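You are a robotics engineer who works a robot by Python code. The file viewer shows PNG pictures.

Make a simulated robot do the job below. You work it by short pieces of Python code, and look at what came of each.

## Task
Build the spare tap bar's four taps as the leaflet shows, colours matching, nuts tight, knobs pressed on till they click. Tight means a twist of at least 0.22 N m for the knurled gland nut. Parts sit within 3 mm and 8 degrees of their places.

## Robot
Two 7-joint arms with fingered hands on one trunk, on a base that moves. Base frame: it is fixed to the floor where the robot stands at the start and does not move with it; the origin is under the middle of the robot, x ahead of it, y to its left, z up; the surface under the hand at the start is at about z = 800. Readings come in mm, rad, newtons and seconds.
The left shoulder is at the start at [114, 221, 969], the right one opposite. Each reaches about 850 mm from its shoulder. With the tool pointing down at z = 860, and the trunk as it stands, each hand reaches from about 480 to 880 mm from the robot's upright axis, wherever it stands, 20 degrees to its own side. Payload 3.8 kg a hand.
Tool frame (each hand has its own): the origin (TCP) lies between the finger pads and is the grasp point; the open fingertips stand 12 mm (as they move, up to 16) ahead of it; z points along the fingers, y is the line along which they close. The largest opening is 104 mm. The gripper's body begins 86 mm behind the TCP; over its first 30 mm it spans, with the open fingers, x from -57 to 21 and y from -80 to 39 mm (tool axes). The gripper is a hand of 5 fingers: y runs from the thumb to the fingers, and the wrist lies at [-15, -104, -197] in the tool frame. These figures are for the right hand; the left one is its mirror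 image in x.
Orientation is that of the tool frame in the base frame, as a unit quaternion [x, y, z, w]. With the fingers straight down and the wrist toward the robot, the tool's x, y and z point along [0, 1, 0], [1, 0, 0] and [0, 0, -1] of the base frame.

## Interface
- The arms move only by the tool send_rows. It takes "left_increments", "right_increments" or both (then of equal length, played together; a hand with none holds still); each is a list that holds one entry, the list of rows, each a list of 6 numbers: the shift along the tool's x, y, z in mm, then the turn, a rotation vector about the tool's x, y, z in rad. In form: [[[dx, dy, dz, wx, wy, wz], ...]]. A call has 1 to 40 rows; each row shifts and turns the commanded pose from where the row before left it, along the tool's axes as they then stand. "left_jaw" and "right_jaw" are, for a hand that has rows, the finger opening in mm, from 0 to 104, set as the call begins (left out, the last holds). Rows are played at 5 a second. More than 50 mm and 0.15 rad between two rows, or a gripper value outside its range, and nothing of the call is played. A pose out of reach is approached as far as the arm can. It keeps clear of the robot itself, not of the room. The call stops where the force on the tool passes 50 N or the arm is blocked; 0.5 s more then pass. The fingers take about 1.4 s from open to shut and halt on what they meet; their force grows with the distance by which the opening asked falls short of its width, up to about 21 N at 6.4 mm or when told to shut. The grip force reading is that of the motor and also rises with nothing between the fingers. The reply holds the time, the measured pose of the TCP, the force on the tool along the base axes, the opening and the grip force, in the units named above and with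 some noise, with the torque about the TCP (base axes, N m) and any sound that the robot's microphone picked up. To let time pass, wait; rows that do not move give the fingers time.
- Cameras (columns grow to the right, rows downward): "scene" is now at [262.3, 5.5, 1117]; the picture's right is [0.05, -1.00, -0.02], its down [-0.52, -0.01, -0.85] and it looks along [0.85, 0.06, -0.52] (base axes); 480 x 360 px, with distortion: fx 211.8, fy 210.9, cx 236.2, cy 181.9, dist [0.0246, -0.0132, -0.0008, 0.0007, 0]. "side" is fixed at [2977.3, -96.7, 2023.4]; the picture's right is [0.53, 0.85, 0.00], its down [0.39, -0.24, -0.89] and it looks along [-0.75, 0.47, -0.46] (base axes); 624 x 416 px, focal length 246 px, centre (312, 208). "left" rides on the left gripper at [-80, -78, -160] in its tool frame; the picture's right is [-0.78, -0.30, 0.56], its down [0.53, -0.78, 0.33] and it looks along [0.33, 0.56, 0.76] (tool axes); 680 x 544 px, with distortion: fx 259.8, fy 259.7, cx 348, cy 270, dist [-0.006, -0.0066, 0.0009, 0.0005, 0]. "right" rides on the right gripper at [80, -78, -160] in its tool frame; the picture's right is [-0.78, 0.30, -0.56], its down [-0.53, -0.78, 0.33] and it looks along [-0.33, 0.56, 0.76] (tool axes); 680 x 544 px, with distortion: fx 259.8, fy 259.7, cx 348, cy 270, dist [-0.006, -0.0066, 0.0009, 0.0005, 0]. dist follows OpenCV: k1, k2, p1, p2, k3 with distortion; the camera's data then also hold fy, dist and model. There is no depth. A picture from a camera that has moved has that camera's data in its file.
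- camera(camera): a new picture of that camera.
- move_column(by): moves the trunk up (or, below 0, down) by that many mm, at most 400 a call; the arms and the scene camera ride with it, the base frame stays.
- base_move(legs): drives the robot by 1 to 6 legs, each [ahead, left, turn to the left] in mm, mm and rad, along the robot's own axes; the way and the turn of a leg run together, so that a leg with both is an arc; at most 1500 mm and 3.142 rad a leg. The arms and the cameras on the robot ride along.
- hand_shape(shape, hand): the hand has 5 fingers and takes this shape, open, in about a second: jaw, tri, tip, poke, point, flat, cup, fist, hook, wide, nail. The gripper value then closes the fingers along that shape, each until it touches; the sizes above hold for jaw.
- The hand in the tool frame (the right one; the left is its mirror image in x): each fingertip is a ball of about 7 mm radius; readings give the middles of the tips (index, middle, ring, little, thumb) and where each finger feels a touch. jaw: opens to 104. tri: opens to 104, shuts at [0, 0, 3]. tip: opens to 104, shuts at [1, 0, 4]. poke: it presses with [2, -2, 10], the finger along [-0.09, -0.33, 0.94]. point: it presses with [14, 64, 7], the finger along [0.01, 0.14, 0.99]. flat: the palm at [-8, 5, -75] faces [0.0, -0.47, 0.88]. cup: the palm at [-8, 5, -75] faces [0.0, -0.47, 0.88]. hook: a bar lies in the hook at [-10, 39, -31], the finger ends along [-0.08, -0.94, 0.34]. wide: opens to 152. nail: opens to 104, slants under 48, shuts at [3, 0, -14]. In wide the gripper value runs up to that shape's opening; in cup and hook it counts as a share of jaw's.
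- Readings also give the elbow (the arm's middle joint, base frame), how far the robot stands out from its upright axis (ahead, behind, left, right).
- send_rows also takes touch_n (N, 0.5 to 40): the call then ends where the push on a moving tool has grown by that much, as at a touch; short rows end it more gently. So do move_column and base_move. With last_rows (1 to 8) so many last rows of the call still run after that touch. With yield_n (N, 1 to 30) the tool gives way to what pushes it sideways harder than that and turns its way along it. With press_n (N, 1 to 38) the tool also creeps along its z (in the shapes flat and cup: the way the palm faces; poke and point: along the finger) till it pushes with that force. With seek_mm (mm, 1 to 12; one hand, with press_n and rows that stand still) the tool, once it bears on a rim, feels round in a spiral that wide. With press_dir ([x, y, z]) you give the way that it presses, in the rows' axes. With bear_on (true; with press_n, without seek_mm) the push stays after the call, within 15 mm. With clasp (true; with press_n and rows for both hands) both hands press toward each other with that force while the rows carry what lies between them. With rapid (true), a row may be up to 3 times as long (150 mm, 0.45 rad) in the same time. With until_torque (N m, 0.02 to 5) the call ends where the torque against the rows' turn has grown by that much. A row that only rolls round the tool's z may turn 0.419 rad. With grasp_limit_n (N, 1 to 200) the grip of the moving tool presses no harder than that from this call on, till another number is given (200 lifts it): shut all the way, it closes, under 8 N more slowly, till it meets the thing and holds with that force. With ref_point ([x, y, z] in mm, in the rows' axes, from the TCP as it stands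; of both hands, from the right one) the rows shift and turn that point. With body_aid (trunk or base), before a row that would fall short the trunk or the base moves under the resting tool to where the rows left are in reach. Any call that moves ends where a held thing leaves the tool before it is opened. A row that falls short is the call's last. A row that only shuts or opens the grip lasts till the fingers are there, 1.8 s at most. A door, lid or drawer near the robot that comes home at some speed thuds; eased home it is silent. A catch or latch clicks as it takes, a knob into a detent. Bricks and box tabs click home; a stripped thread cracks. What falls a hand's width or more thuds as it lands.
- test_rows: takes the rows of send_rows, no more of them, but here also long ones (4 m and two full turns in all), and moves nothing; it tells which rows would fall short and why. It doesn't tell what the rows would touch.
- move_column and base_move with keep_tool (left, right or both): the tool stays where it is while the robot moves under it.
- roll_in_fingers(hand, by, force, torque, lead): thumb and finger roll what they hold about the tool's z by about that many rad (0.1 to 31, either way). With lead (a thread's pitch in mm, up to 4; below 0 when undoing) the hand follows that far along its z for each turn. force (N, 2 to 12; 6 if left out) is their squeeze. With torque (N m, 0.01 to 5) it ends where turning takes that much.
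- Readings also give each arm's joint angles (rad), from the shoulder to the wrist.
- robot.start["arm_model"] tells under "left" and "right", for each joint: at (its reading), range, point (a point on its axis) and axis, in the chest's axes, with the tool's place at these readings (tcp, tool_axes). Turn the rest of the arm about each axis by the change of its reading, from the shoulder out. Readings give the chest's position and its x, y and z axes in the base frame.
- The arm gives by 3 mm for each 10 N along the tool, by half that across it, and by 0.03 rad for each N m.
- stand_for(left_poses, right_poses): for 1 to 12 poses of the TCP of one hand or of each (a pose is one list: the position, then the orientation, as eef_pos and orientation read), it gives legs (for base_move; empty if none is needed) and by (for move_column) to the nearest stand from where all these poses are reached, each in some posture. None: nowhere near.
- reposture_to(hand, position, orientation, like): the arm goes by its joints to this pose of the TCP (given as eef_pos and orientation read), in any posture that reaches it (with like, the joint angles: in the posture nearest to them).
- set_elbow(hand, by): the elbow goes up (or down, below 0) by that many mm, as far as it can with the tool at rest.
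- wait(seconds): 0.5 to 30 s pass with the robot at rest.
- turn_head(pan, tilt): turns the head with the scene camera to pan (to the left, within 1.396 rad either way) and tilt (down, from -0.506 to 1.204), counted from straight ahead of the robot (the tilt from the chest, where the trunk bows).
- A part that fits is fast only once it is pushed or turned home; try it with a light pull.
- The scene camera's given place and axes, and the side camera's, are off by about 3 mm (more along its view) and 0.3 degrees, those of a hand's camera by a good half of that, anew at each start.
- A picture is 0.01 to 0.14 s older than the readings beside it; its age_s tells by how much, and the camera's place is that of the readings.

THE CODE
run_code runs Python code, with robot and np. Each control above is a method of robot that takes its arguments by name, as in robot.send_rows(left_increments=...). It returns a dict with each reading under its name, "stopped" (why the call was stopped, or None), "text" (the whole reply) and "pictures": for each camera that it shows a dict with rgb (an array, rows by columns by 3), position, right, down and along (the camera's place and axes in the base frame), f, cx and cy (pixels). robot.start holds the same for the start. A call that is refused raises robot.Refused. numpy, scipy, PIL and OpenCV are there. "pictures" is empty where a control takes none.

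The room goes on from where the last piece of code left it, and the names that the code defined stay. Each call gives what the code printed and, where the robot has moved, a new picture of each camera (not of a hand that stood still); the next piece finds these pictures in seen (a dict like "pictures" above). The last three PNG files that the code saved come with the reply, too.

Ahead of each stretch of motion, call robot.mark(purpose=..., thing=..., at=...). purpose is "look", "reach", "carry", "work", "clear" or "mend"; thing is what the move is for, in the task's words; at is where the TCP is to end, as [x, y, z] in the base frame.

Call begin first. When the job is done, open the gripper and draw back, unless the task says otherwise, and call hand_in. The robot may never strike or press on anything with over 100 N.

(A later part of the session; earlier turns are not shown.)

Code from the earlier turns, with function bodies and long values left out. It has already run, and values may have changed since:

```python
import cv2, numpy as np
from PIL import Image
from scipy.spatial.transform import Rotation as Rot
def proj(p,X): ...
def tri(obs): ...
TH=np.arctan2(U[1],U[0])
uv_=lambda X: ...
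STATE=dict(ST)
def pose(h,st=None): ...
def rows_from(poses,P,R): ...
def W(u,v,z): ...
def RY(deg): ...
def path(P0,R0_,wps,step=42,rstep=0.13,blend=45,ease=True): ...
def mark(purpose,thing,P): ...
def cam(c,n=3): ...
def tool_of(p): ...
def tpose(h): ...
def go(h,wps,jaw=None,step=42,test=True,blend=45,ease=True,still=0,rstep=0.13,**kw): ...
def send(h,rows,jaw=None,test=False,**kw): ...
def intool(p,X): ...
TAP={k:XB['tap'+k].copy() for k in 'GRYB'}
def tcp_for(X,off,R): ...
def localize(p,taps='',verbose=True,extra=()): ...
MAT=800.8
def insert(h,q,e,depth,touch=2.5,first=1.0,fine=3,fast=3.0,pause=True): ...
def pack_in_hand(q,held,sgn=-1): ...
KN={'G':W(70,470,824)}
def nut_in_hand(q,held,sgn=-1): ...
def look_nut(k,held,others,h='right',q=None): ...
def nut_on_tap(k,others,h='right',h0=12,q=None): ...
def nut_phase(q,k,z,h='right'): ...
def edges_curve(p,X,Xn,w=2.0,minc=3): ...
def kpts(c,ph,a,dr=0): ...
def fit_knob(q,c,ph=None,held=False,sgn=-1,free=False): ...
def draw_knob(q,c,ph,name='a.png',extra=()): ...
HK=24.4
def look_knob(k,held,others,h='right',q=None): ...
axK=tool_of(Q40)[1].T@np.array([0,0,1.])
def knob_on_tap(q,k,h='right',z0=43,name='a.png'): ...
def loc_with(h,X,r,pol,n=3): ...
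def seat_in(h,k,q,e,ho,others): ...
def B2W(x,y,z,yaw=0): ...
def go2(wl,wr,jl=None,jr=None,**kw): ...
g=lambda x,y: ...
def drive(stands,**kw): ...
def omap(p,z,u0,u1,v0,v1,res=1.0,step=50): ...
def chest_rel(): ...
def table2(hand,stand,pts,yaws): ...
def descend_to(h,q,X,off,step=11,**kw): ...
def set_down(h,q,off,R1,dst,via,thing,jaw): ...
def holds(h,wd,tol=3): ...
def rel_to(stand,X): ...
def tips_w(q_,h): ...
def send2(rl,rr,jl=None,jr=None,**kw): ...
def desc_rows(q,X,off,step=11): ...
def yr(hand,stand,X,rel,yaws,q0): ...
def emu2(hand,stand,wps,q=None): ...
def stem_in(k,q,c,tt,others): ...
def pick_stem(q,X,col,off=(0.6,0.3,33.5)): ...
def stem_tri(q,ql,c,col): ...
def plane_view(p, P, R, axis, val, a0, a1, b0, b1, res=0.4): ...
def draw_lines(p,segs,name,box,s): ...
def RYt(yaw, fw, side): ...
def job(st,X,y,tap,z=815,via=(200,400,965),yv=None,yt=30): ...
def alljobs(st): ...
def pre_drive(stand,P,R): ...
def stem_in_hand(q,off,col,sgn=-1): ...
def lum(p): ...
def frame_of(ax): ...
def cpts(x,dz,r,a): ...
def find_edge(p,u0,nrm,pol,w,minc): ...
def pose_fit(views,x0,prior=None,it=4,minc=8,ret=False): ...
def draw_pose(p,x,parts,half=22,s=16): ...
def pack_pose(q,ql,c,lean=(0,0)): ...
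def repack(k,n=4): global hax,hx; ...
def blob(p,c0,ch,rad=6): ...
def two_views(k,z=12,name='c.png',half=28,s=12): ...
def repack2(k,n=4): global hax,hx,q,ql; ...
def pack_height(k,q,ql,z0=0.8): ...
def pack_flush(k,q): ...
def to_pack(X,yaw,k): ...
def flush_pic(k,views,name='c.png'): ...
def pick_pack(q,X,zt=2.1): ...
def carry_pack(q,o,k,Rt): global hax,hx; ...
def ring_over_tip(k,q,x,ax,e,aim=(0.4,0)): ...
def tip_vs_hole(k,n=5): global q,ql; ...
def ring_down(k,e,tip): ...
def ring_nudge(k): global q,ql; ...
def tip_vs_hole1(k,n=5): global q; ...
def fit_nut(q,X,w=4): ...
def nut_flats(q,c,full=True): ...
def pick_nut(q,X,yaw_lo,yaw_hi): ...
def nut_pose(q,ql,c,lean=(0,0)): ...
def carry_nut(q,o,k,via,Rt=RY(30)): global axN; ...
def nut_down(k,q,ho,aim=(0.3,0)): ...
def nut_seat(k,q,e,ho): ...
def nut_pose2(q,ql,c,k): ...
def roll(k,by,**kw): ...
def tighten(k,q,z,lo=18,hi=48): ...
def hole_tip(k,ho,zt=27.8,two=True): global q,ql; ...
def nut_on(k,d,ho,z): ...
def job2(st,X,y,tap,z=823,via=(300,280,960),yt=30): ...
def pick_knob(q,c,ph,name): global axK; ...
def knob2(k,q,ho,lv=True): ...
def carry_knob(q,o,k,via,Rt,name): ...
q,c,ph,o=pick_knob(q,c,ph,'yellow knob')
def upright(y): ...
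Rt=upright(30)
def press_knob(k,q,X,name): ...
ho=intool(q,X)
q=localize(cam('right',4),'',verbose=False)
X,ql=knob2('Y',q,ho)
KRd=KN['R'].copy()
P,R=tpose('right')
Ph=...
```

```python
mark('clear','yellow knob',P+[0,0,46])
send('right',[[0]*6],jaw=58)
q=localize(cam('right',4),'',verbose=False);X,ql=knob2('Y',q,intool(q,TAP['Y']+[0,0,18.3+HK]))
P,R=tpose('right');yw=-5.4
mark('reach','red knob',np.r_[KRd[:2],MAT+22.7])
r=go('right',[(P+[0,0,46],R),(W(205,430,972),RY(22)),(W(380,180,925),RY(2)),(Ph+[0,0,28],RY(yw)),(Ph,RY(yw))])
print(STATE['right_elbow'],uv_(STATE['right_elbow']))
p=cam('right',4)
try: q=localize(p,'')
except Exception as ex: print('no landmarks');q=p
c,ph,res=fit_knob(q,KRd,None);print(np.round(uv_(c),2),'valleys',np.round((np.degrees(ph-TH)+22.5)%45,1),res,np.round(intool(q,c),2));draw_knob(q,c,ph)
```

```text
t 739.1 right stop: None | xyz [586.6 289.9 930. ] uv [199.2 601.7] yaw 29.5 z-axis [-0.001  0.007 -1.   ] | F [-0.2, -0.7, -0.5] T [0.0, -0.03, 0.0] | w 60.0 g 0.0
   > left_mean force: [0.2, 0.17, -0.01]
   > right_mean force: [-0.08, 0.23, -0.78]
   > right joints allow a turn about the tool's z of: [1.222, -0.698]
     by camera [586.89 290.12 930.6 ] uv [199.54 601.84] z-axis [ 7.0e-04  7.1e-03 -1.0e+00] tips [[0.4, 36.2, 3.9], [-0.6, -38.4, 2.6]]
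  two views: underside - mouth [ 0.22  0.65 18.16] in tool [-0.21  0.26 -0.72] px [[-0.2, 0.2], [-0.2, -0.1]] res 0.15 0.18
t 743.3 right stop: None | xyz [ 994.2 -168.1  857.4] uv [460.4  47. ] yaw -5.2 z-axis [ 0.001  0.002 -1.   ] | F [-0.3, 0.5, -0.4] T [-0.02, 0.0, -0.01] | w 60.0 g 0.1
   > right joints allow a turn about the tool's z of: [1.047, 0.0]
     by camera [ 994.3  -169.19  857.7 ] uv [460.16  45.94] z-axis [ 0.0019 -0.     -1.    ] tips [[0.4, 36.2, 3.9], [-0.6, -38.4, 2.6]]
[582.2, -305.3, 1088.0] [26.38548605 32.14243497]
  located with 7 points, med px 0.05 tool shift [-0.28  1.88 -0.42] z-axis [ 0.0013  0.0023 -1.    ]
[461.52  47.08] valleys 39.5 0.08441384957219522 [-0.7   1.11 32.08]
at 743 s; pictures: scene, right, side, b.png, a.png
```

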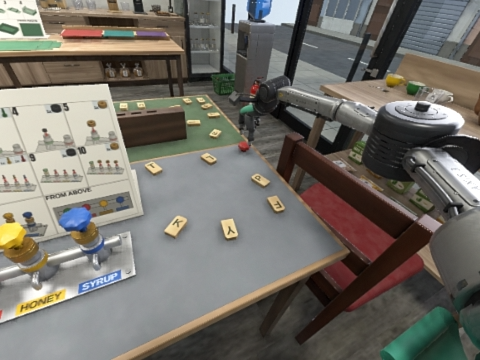

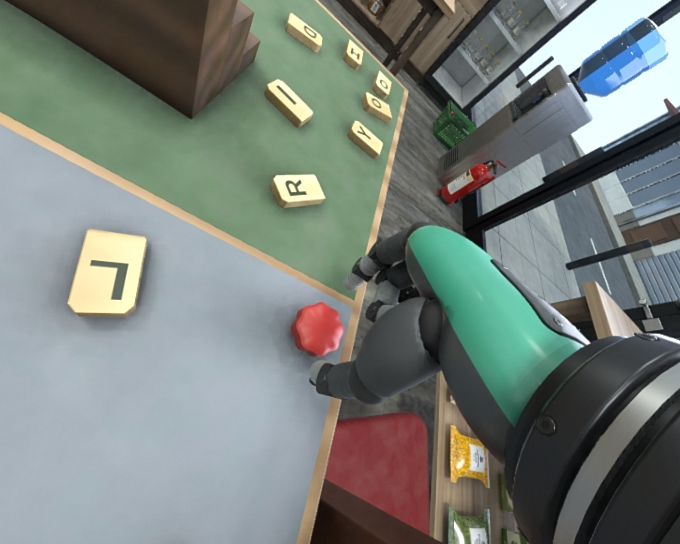

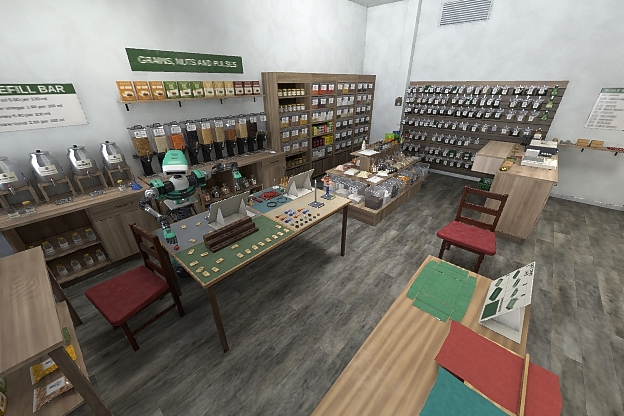

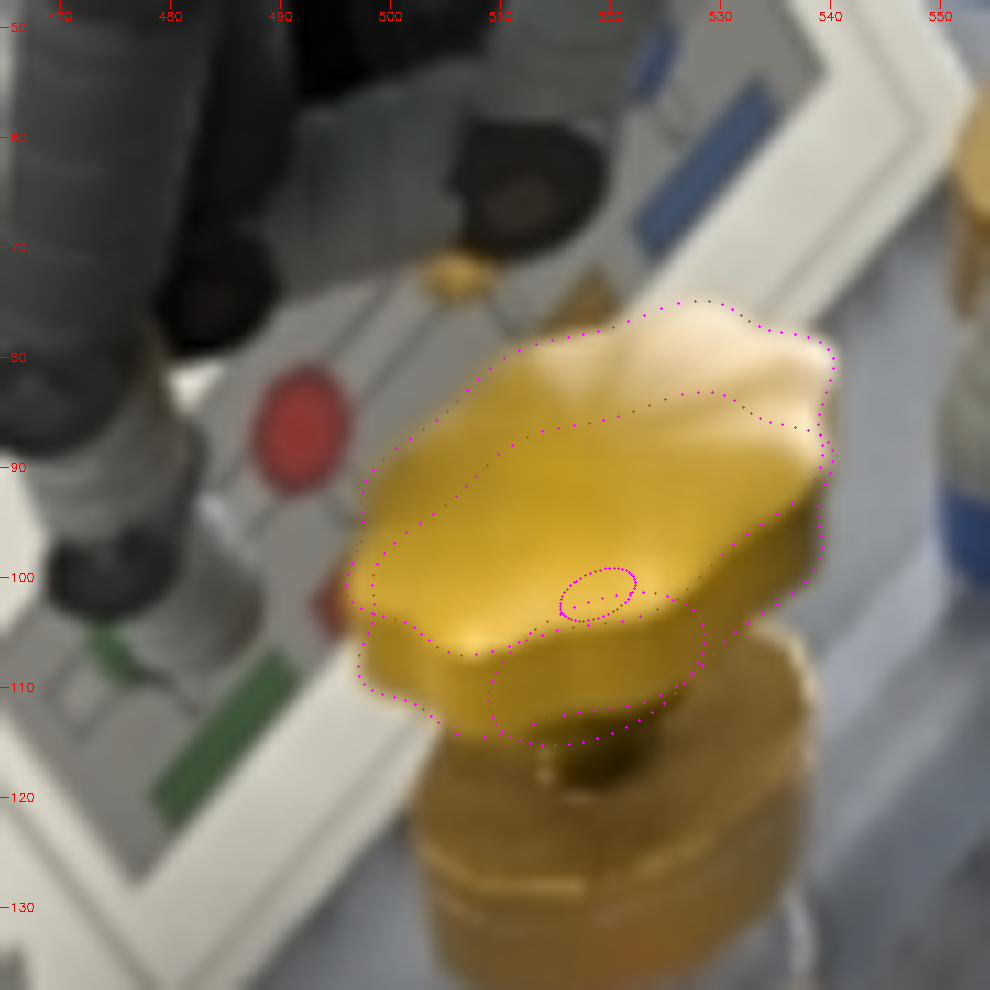

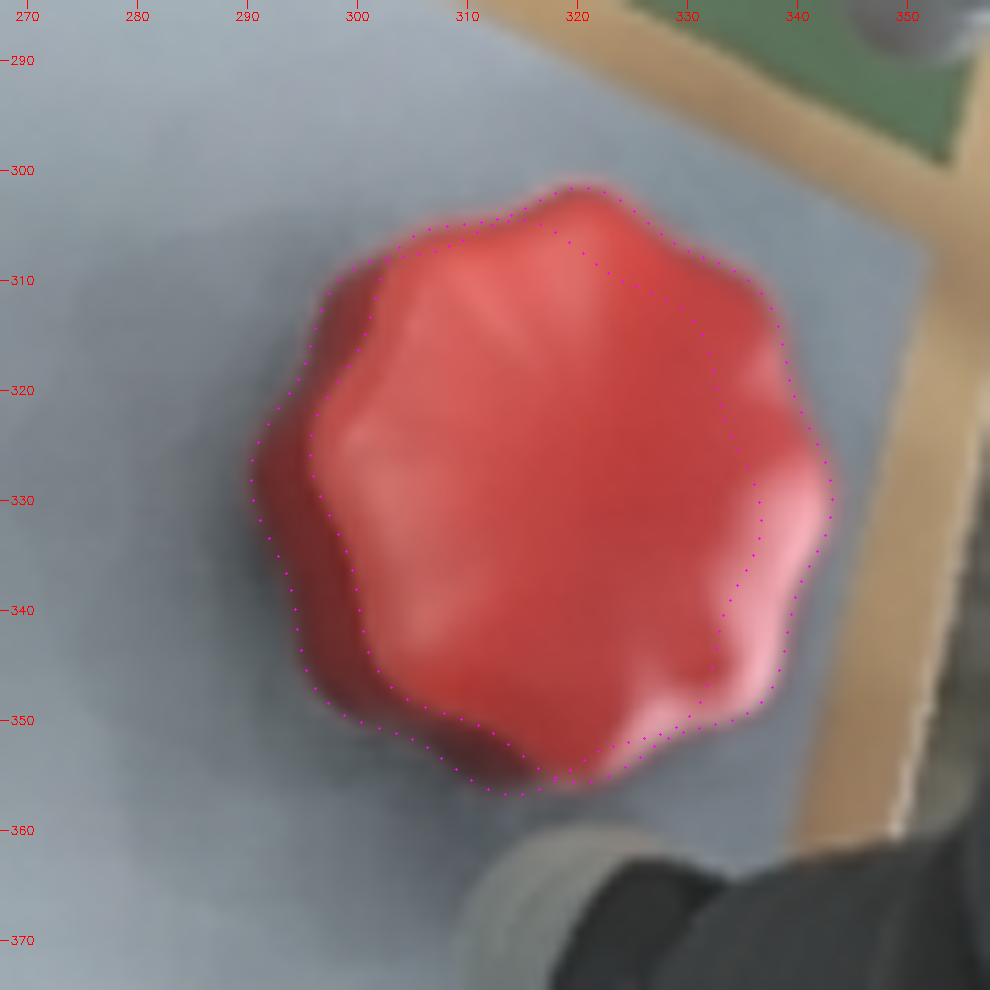

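```python
q,c,ph,o=pick_knob(q,c,ph,'red knob')
if o is not None:
    P,R=tpose('right')
    for yt in (30,20,10):
        Rt=upright(yt);Pg=tcp_for(TAP['R']+[0,0,33.5+HK],o,Rt)
        w=[(P+[0,0,55],R),(W(340,220,940),RY(yt*0.2)),(W(205,420,978),RY(yt*0.7)),(W(199,650,978),Rt),(Pg+[0,0,20],Rt),(Pg,Rt),(Pg-[0,0,20],Rt)]
        rows=rows_from(path(P,R,w),P,R);print(yt,len(rows),robot.test_rows(right_increments=[rows])['text'][:170])
```

```text
t 744.6 right stop: None | xyz [ 997.1 -167.   824.4] uv [463.5  47.3] yaw -5.6 z-axis [ 0.004 -0.001 -1.   ] | F [0.4, 0.1, -0.6] T [0.02, 0.01, -0.03] | w 60.0 g 0.1
   > right joints allow a turn about the tool's z of: [0.873, 0.0]
     by camera [ 996.75 -167.53  823.41] uv [462.98  46.84] z-axis [ 0.0044 -0.0014 -1.    ] tips [[0.4, 36.2, 3.9], [-0.6, -38.4, 2.6]]
  before grip [-1.04 -1.5  -1.49] 0.1191182741010634
t 746.3 right stop: None | xyz [ 997.5 -167.   823. ] uv [463.9  47.1] yaw -5.6 z-axis [ 0.004 -0.001 -1.   ] | F [0.1, 0.0, 0.0] T [0.01, 0.02, -0.02] | w 35.7 g 14.0
   > left_mean force: [-0.15, -0.11, 0.07]
   > right_mean force: [0.07, -0.06, 0.14]
   > right_touch: [[0.0, 19.4, 4.2], -, -, -, [0.0, -22.8, 2.8]]
   > right joints allow a turn about the tool's z of: [0.873, 0.0]
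     by camera [ 996.37 -167.46  822.33] uv [462.64  47.02] z-axis [ 0.005  -0.0024 -1.    ] tips [[-0.3, 23.0, 4.1], [0.2, -27.5, 2.8]]
  gripped [-1.27 -1.01 -2.12] 0.1415978244065894 valleys 38.4
30 21 every row is in reach
right fingertips at the last pose, as now bent (base frame): [[578.0, 395.0, 921.0], [566.0, 369.0, 978.0], [575.0, 356.0, 985.0], [583.0, 348.0, 99
20 21 every row is in reach
right fingertips at the last pose, as now bent (base frame): [[581.0, 392.0, 922.0], [564.0, 369.0, 979.0], [571.0, 354.0, 986.0], [578.0, 345.0, 99
10 21 every row is in reach
right fingertips at the last pose, as now bent (base frame): [[583.0, 388.0, 921.0], [563.0, 368.0, 978.0], [567.0, 353.0, 985.0], [572.0, 343.0, 99
at 746 s; pictures: scene, right, side, a.png
```

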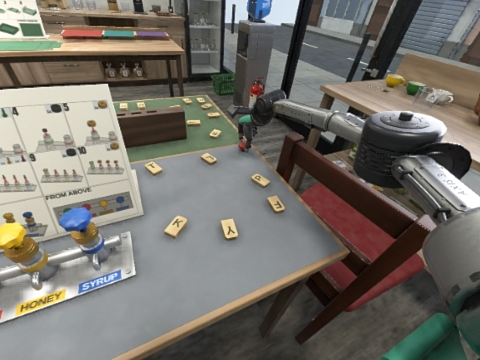

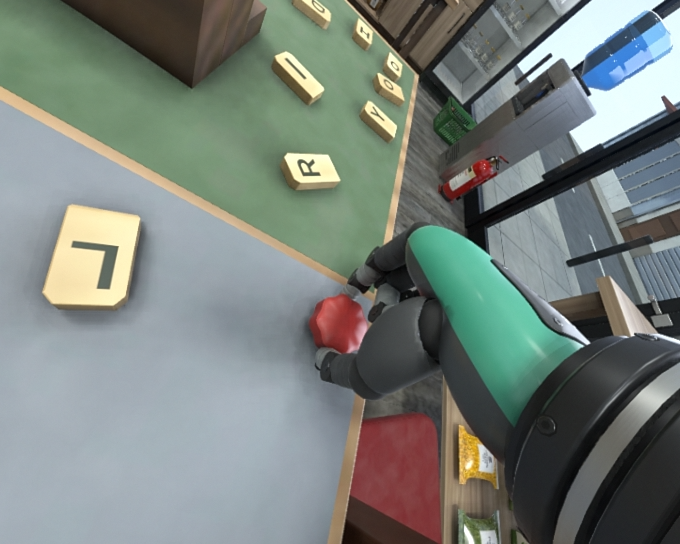

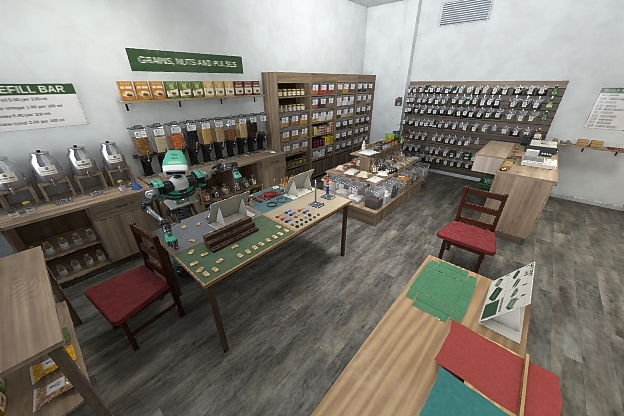

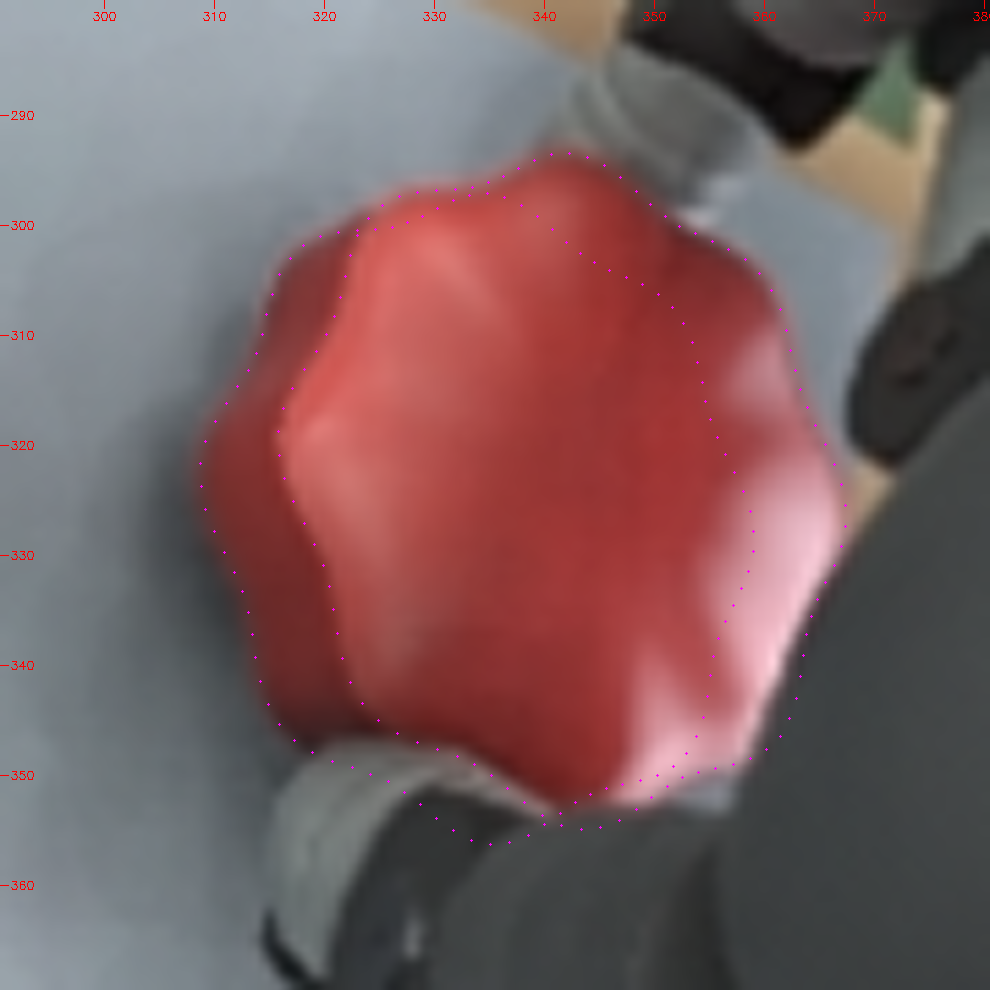

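```python
Rt=upright(30)
q,e,ho=carry_knob(q,o,'R',[(W(340,220,940),RY(6)),(W(205,420,978),RY(21)),(W(199,652,978),Rt)],Rt,'red knob')
X,ql=knob2('R',q,ho)
```

```text
t 751.0 right stop: None | xyz [562.9 378.  946.1] uv [201.4 692.9] yaw 30.1 z-axis [ 0.  0. -1.] | F [-0.7, -0.9, 0.4] T [0.0, -0.02, 0.0] | w 35.2 g 14.6
   > right_touch: [[0.3, 18.7, 4.0], -, -, -, [0.1, -23.3, 3.1]]
   > right joints allow a turn about the tool's z of: [0.349, -0.698]
     by camera [561.03 376.65 945.09] uv [199.25 692.16] z-axis [ 1.6e-03  3.0e-04 -1.0e+00] tips [[-0.3, 23.0, 4.1], [0.2, -27.5, 2.8]]
  in tool [-1.48 -0.68 -2.12] res 0.15 | underside - mouth [ 0.06  0.64 34.73] axis [0.0038 0.0044 1.    ]
  two views: underside - mouth [-0.3   0.63 35.08] in tool [-1.24 -1.08 -2.47] px [[-0.2, 0.2], [-0.2, -0.1]] res 0.15 0.32
at 751 s; pictures: scene, right, side, a.png, b.png
```

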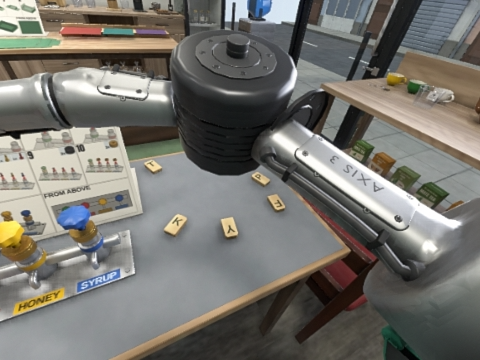

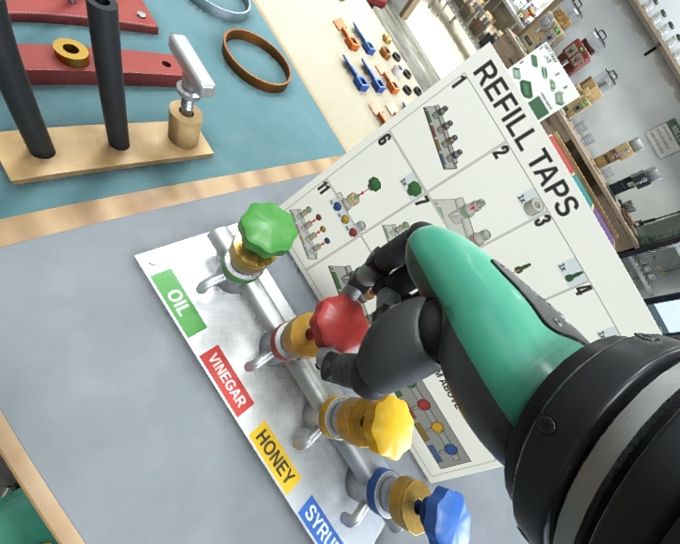

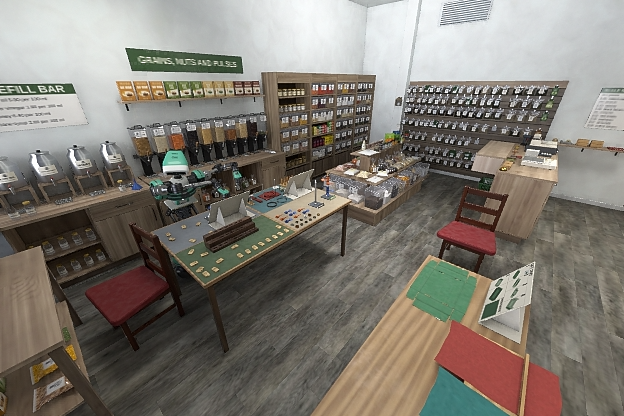

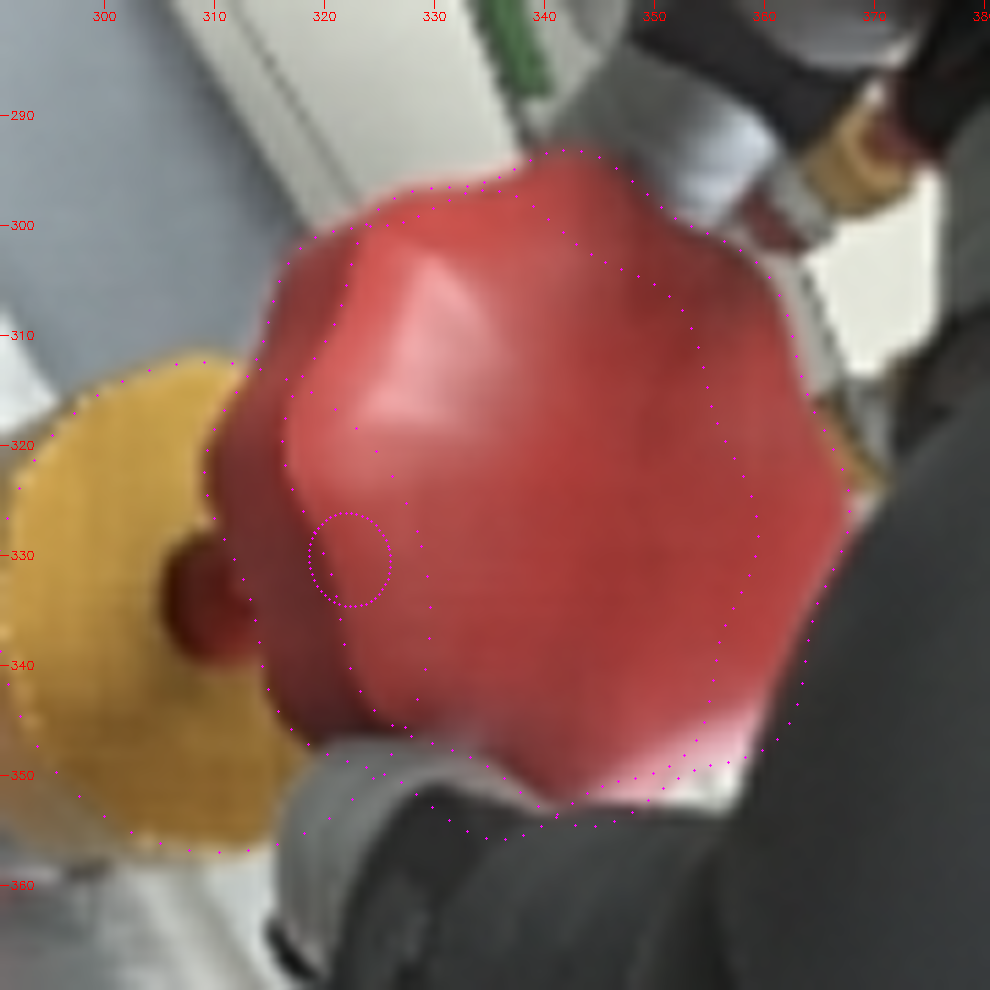

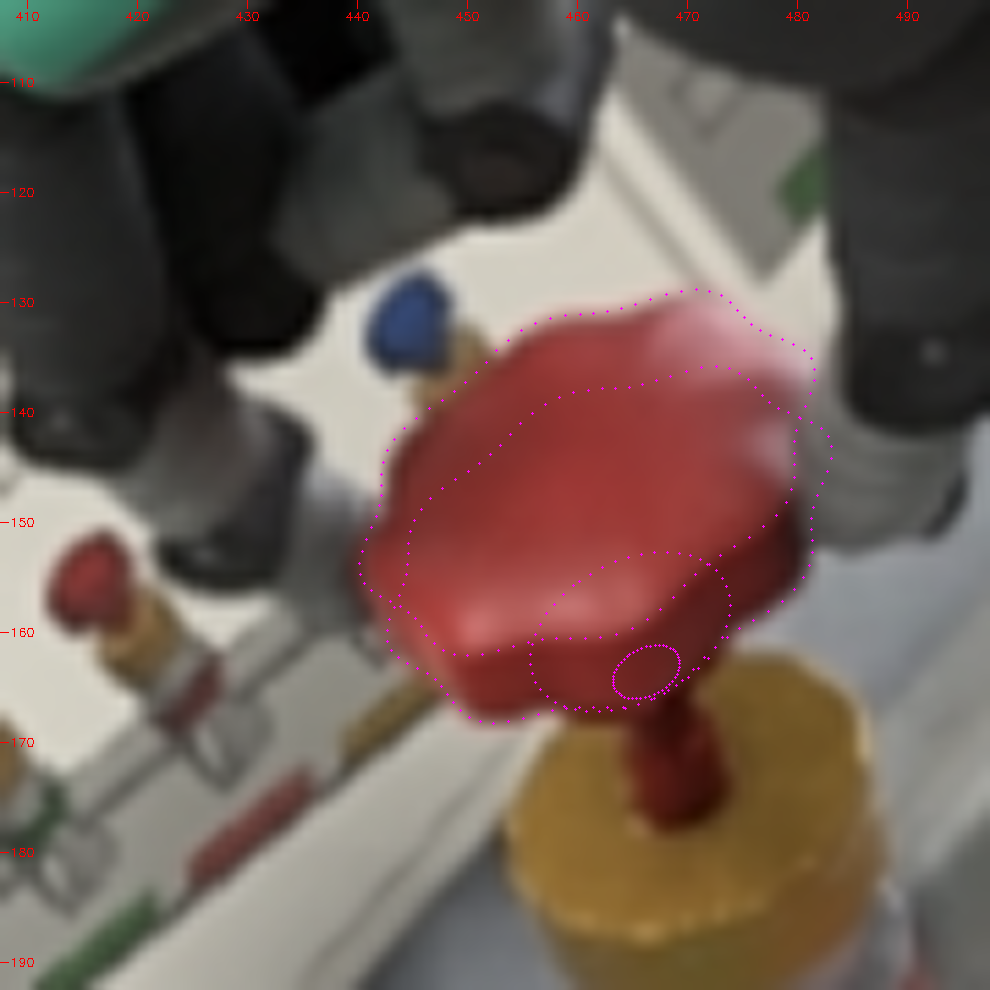

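```python
q,X,r=press_knob('R',q,X,'red knob')
```

```text
t 755.0 right stop: stopped in row 16 (right hand): the force on the tool changed by as much as was asked; the commanded pose now lies on the row's line, as far along as the tool got | xyz [562.6 376.9 928. ] uv [200.8 692. ] yaw 30.1 z-axis [ 0.001  0.002 -1.   ] | F [-0.6, 0.4, 2.2] T [-0.01, 0.01, -0.01] | w 35.6 g 13.6
   > right_touch: [[-0.4, 18.2, 3.6], -, -, -, [0.3, -23.1, 3.2]]
   > right joints allow a turn about the tool's z of: [0.349, -0.698]
   > heard: snap
   > stopped in row 16 (right hand): the force on the tool changed by as much as was asked; the commanded pose now lies on the row's line, as far along as the tool got
     by camera [560.92 377.74 927.83] uv [199.45 693.24] z-axis [ 0.0027  0.0026 -1.    ] tips [[-0.5, 21.4, 4.5], [0.1, -28.0, 3.2]]
  in tool [-1.6  -0.9  -2.47] res 0.16 | underside - mouth [ 0.7  -0.16 17.5 ] axis [0.0025 0.0021 1.    ]
  two views: underside - mouth [ 0.18 -0.27 18.04] in tool [-1.29 -1.41 -3.01] px [[-0.2, 0.2], [-0.2, -0.1]] res 0.14 0.28
at 755 s; pictures: scene, right, side, a.png, b.png
```

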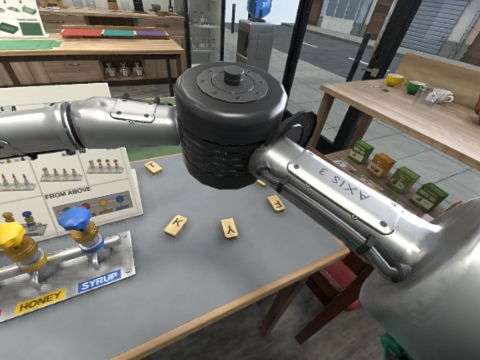

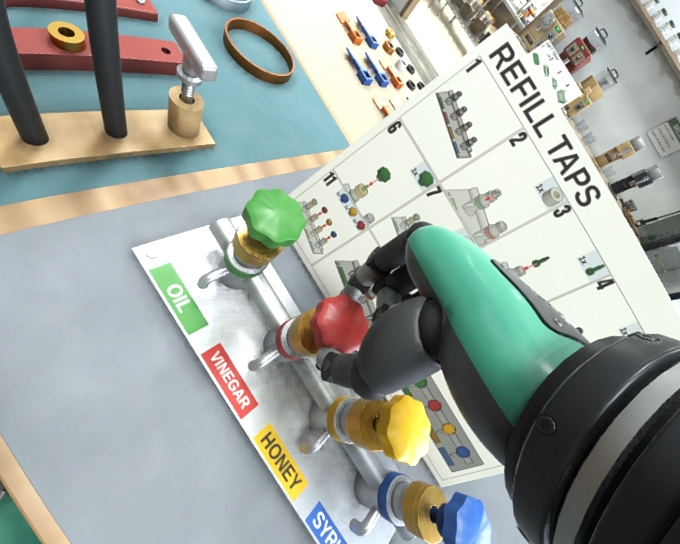

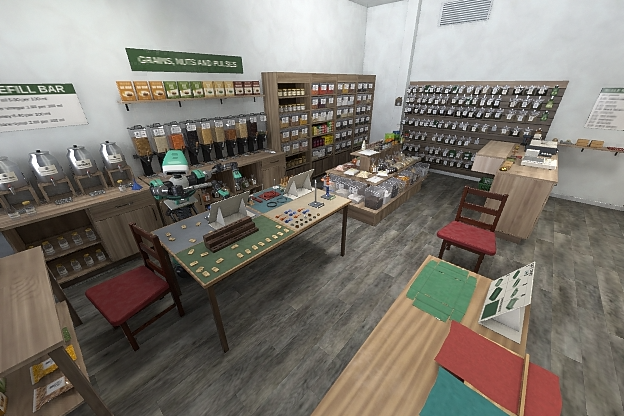

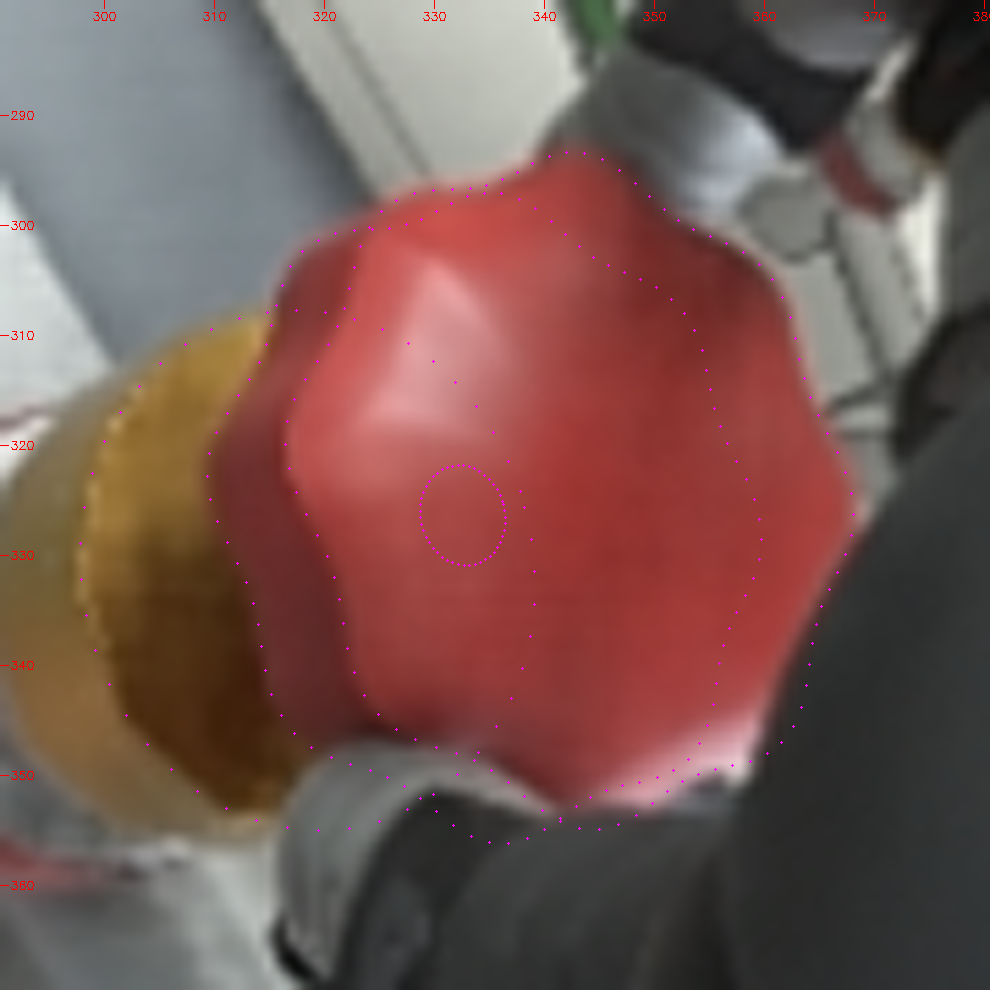

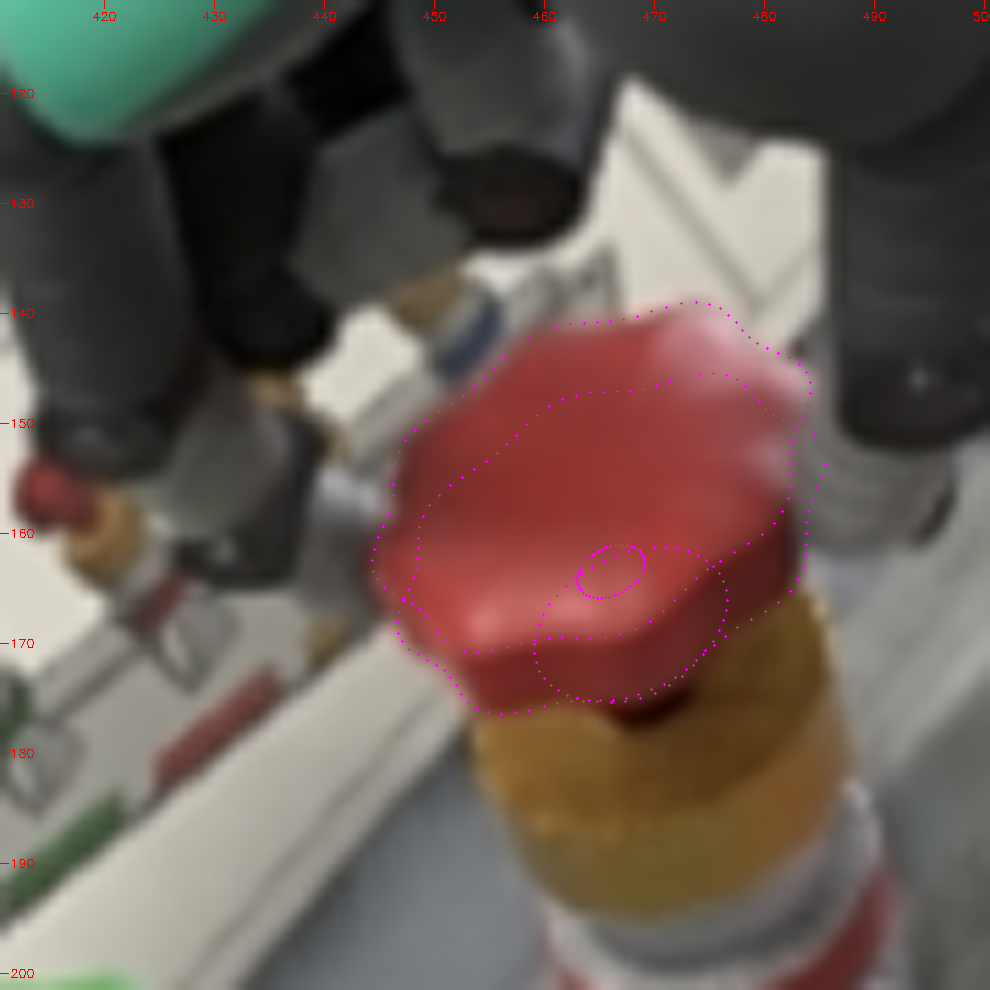

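```python
ho=intool(q,X)
mark('work','red knob',pose('right')[0]+[0,0,2])
r=send('right',[[0,0,-0.5,0,0,0]]*6+[[0]*6]*3,touch_n=5)
q=localize(cam('right',4),'',verbose=False)
X,ql=knob2('R',q,ho)
P,R=tpose('right')
for end,yw in [((130,520,1020),25),((140,470,1010),20),((160,420,1010),20)]:
    w=[(P+[0,0,55],R),(W(*end),RY(yw))]
    rows=rows_from(path(P,R,w),P,R);print(end,len(rows),robot.test_rows(right_increments=[rows])['text'][:120])
```

```text
t 756.9 right stop: None | xyz [562.  376.5 929.3] uv [200.1 691.7] yaw 30.1 z-axis [ 0.001  0.002 -1.   ] | F [-1.3, -0.4, -3.9] T [-0.04, 0.0, 0.01] | w 35.5 g 13.5
   > left_mean force: [0.03, -0.24, -0.01]
   > right_mean force: [-0.9, -0.99, -3.68]
   > right_touch: [[0.0, 17.9, 4.3], -, -, -, [-0.1, -23.0, 3.0]]
   > right joints allow a turn about the tool's z of: [0.349, -0.698]
     by camera [562.09 376.39 929.2 ] uv [200.19 691.61] z-axis [ 0.0026  0.0011 -1.    ] tips [[-0.5, 21.4, 4.5], [0.1, -28.0, 3.2]]
  two views: underside - mouth [ 0.27 -0.2  17.99] in tool [-1.36 -1.55 -2.27] px [[-0.2, 0.2], [-0.1, -0.1]] res 0.15 0.38
(130, 520, 1020) 7 every row is in reach
right fingertips at the last pose, as now bent (base frame): [[560.0, 208.0, 1016.0], [547.0, 185.
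(140, 470, 1010) 8 every row is in reach
right fingertips at the last pose, as now bent (base frame): [[584.0, 162.0, 1006.0], [570.0, 140.
(160, 420, 1010) 9 every row is in reach
right fingertips at the last pose, as now bent (base frame): [[618.0, 119.0, 1006.0], [603.0, 97.0
at 757 s; pictures: scene, side, b.png
```

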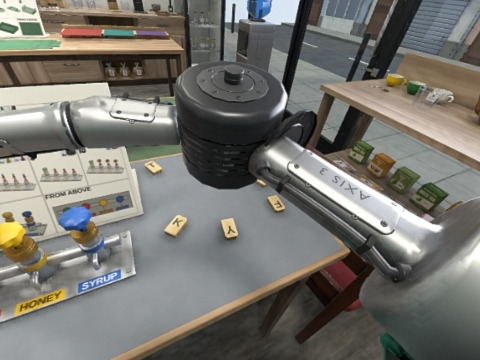

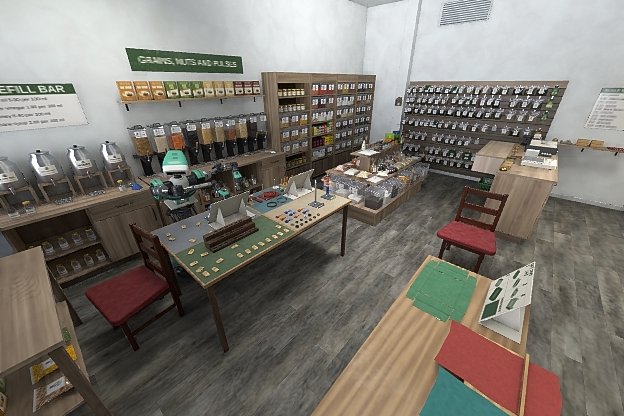

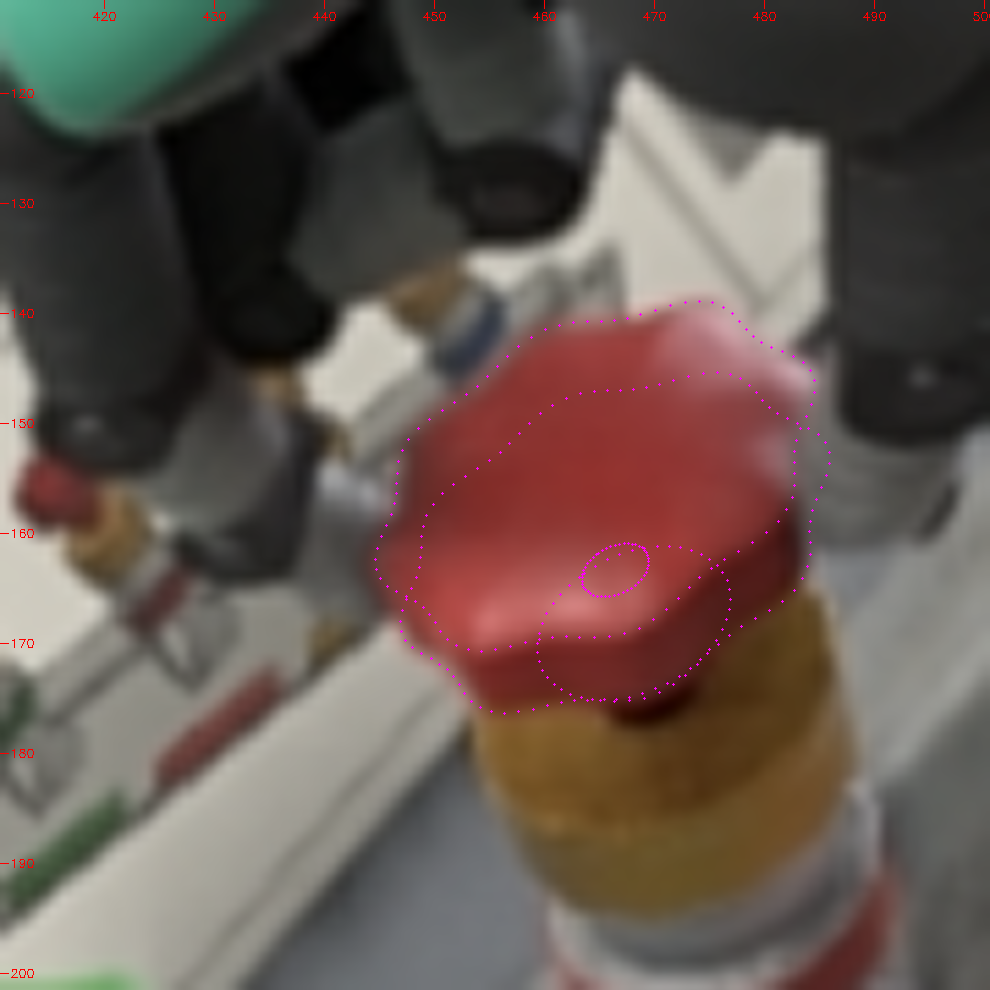

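```python
Pe=W(130,470,1020);mark('clear','red knob',Pe)
send('right',[[0]*6],jaw=62)
P,R=tpose('right')
r=go('right',[(P+[0,0,58],R),(Pe,RY(22))])
q=localize(cam('right',6),'');ql=localize(cam('left',6),'')
ims=[]
for k in 'GRYB':
    c=TAP[k]+[0,0,18.3+HK];cl=c.copy();ph=phl=None
    for it in range(3):
        c1,ph,res=fit_knob(q,c,ph);c2,phl,resl=fit_knob(ql,c,phl,sgn=1)
        c,er=tri([(q,proj(q,c1)),(ql,proj(ql,c2))])
    print(k,'knob underside - mouth',np.round(c-[0,0,HK]-TAP[k],2),'res %.2f %.2f'%(res,resl),np.round(er,1).tolist())
for p,nm in ((q,'a.png'),(ql,'b.png')):
    uv=proj(p,np.array([TAP[k]+[0,0,dz] for k in 'GRYB' for dz in (-70,50)]));lo=uv.min(0)-45;hi=uv.max(0)+45
    lo=np.maximum(lo,0).astype(int);hi=np.minimum(hi,[680,544]).astype(int)
    im=Image.fromarray(p['rgb'][lo[1]:hi[1],lo[0]:hi[0]]);im.resize((im.width*4,im.height*4),Image.LANCZOS).save(nm)
```

```text
t 758.5 right stop: None | xyz [560.6 378.7 929.1] uv [199.4 694.2] yaw 30.1 z-axis [ 0.001  0.002 -1.   ] | F [0.1, -0.5, -0.7] T [0.03, 0.01, -0.02] | w 63.1 g 0.0
   > left_mean force: [0.17, -0.01, -0.04]
   > right_mean force: [-0.28, -0.41, -1.2]
   > right joints allow a turn about the tool's z of: [0.349, -0.698]
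     by camera [562.32 377.27 930.26] uv [200.67 692.39] z-axis [ 0.0021  0.0026 -1.    ] tips [[0.4, 38.0, 4.1], [0.1, -38.5, 2.6]]
t 760.6 right stop: None | xyz [ 557.1  143.7 1020.3] uv [129.5 469.9] yaw 21.7 z-axis [-0.006  0.005 -1.   ] | F [1.0, 0.0, -0.7] T [0.0, 0.01, -0.01] | w 63.1 g 0.0
   > right joints allow a turn about the tool's z of: [5.411, -0.873]
     by camera [ 557.    142.76 1021.28] uv [129.14 468.99] z-axis [-0.0049  0.0063 -1.    ] tips [[0.4, 38.0, 4.1], [0.1, -38.5, 2.6]]
  located with 108 points, med px 0.09 tool shift [-0.28  0.71 -0.2 ] z-axis [-0.0063  0.0068 -1.    ]
  located with 104 points, med px 0.11 tool shift [-0.16 -0.87  0.2 ] z-axis [ 0.0021 -0.007  -1.    ]
G knob underside - mouth [ 0.23  0.2  18.15] res 0.15 0.14 [[-0.1, 0.1], [-0.1, -0.1]]
R knob underside - mouth [ 0.2  -0.22 18.16] res 0.23 0.24 [[-0.1, 0.1], [-0.1, -0.1]]
Y knob underside - mouth [ 0.33  0.57 18.18] res 0.23 0.27 [[-0.1, 0.1], [-0.1, -0.1]]
B knob underside - mouth [-0.02 -0.26 18.43] res 0.23 0.19 [[-0.2, 0.1], [-0.2, -0.1]]
at 761 s; pictures: scene, right, side, a.png, b.png
```

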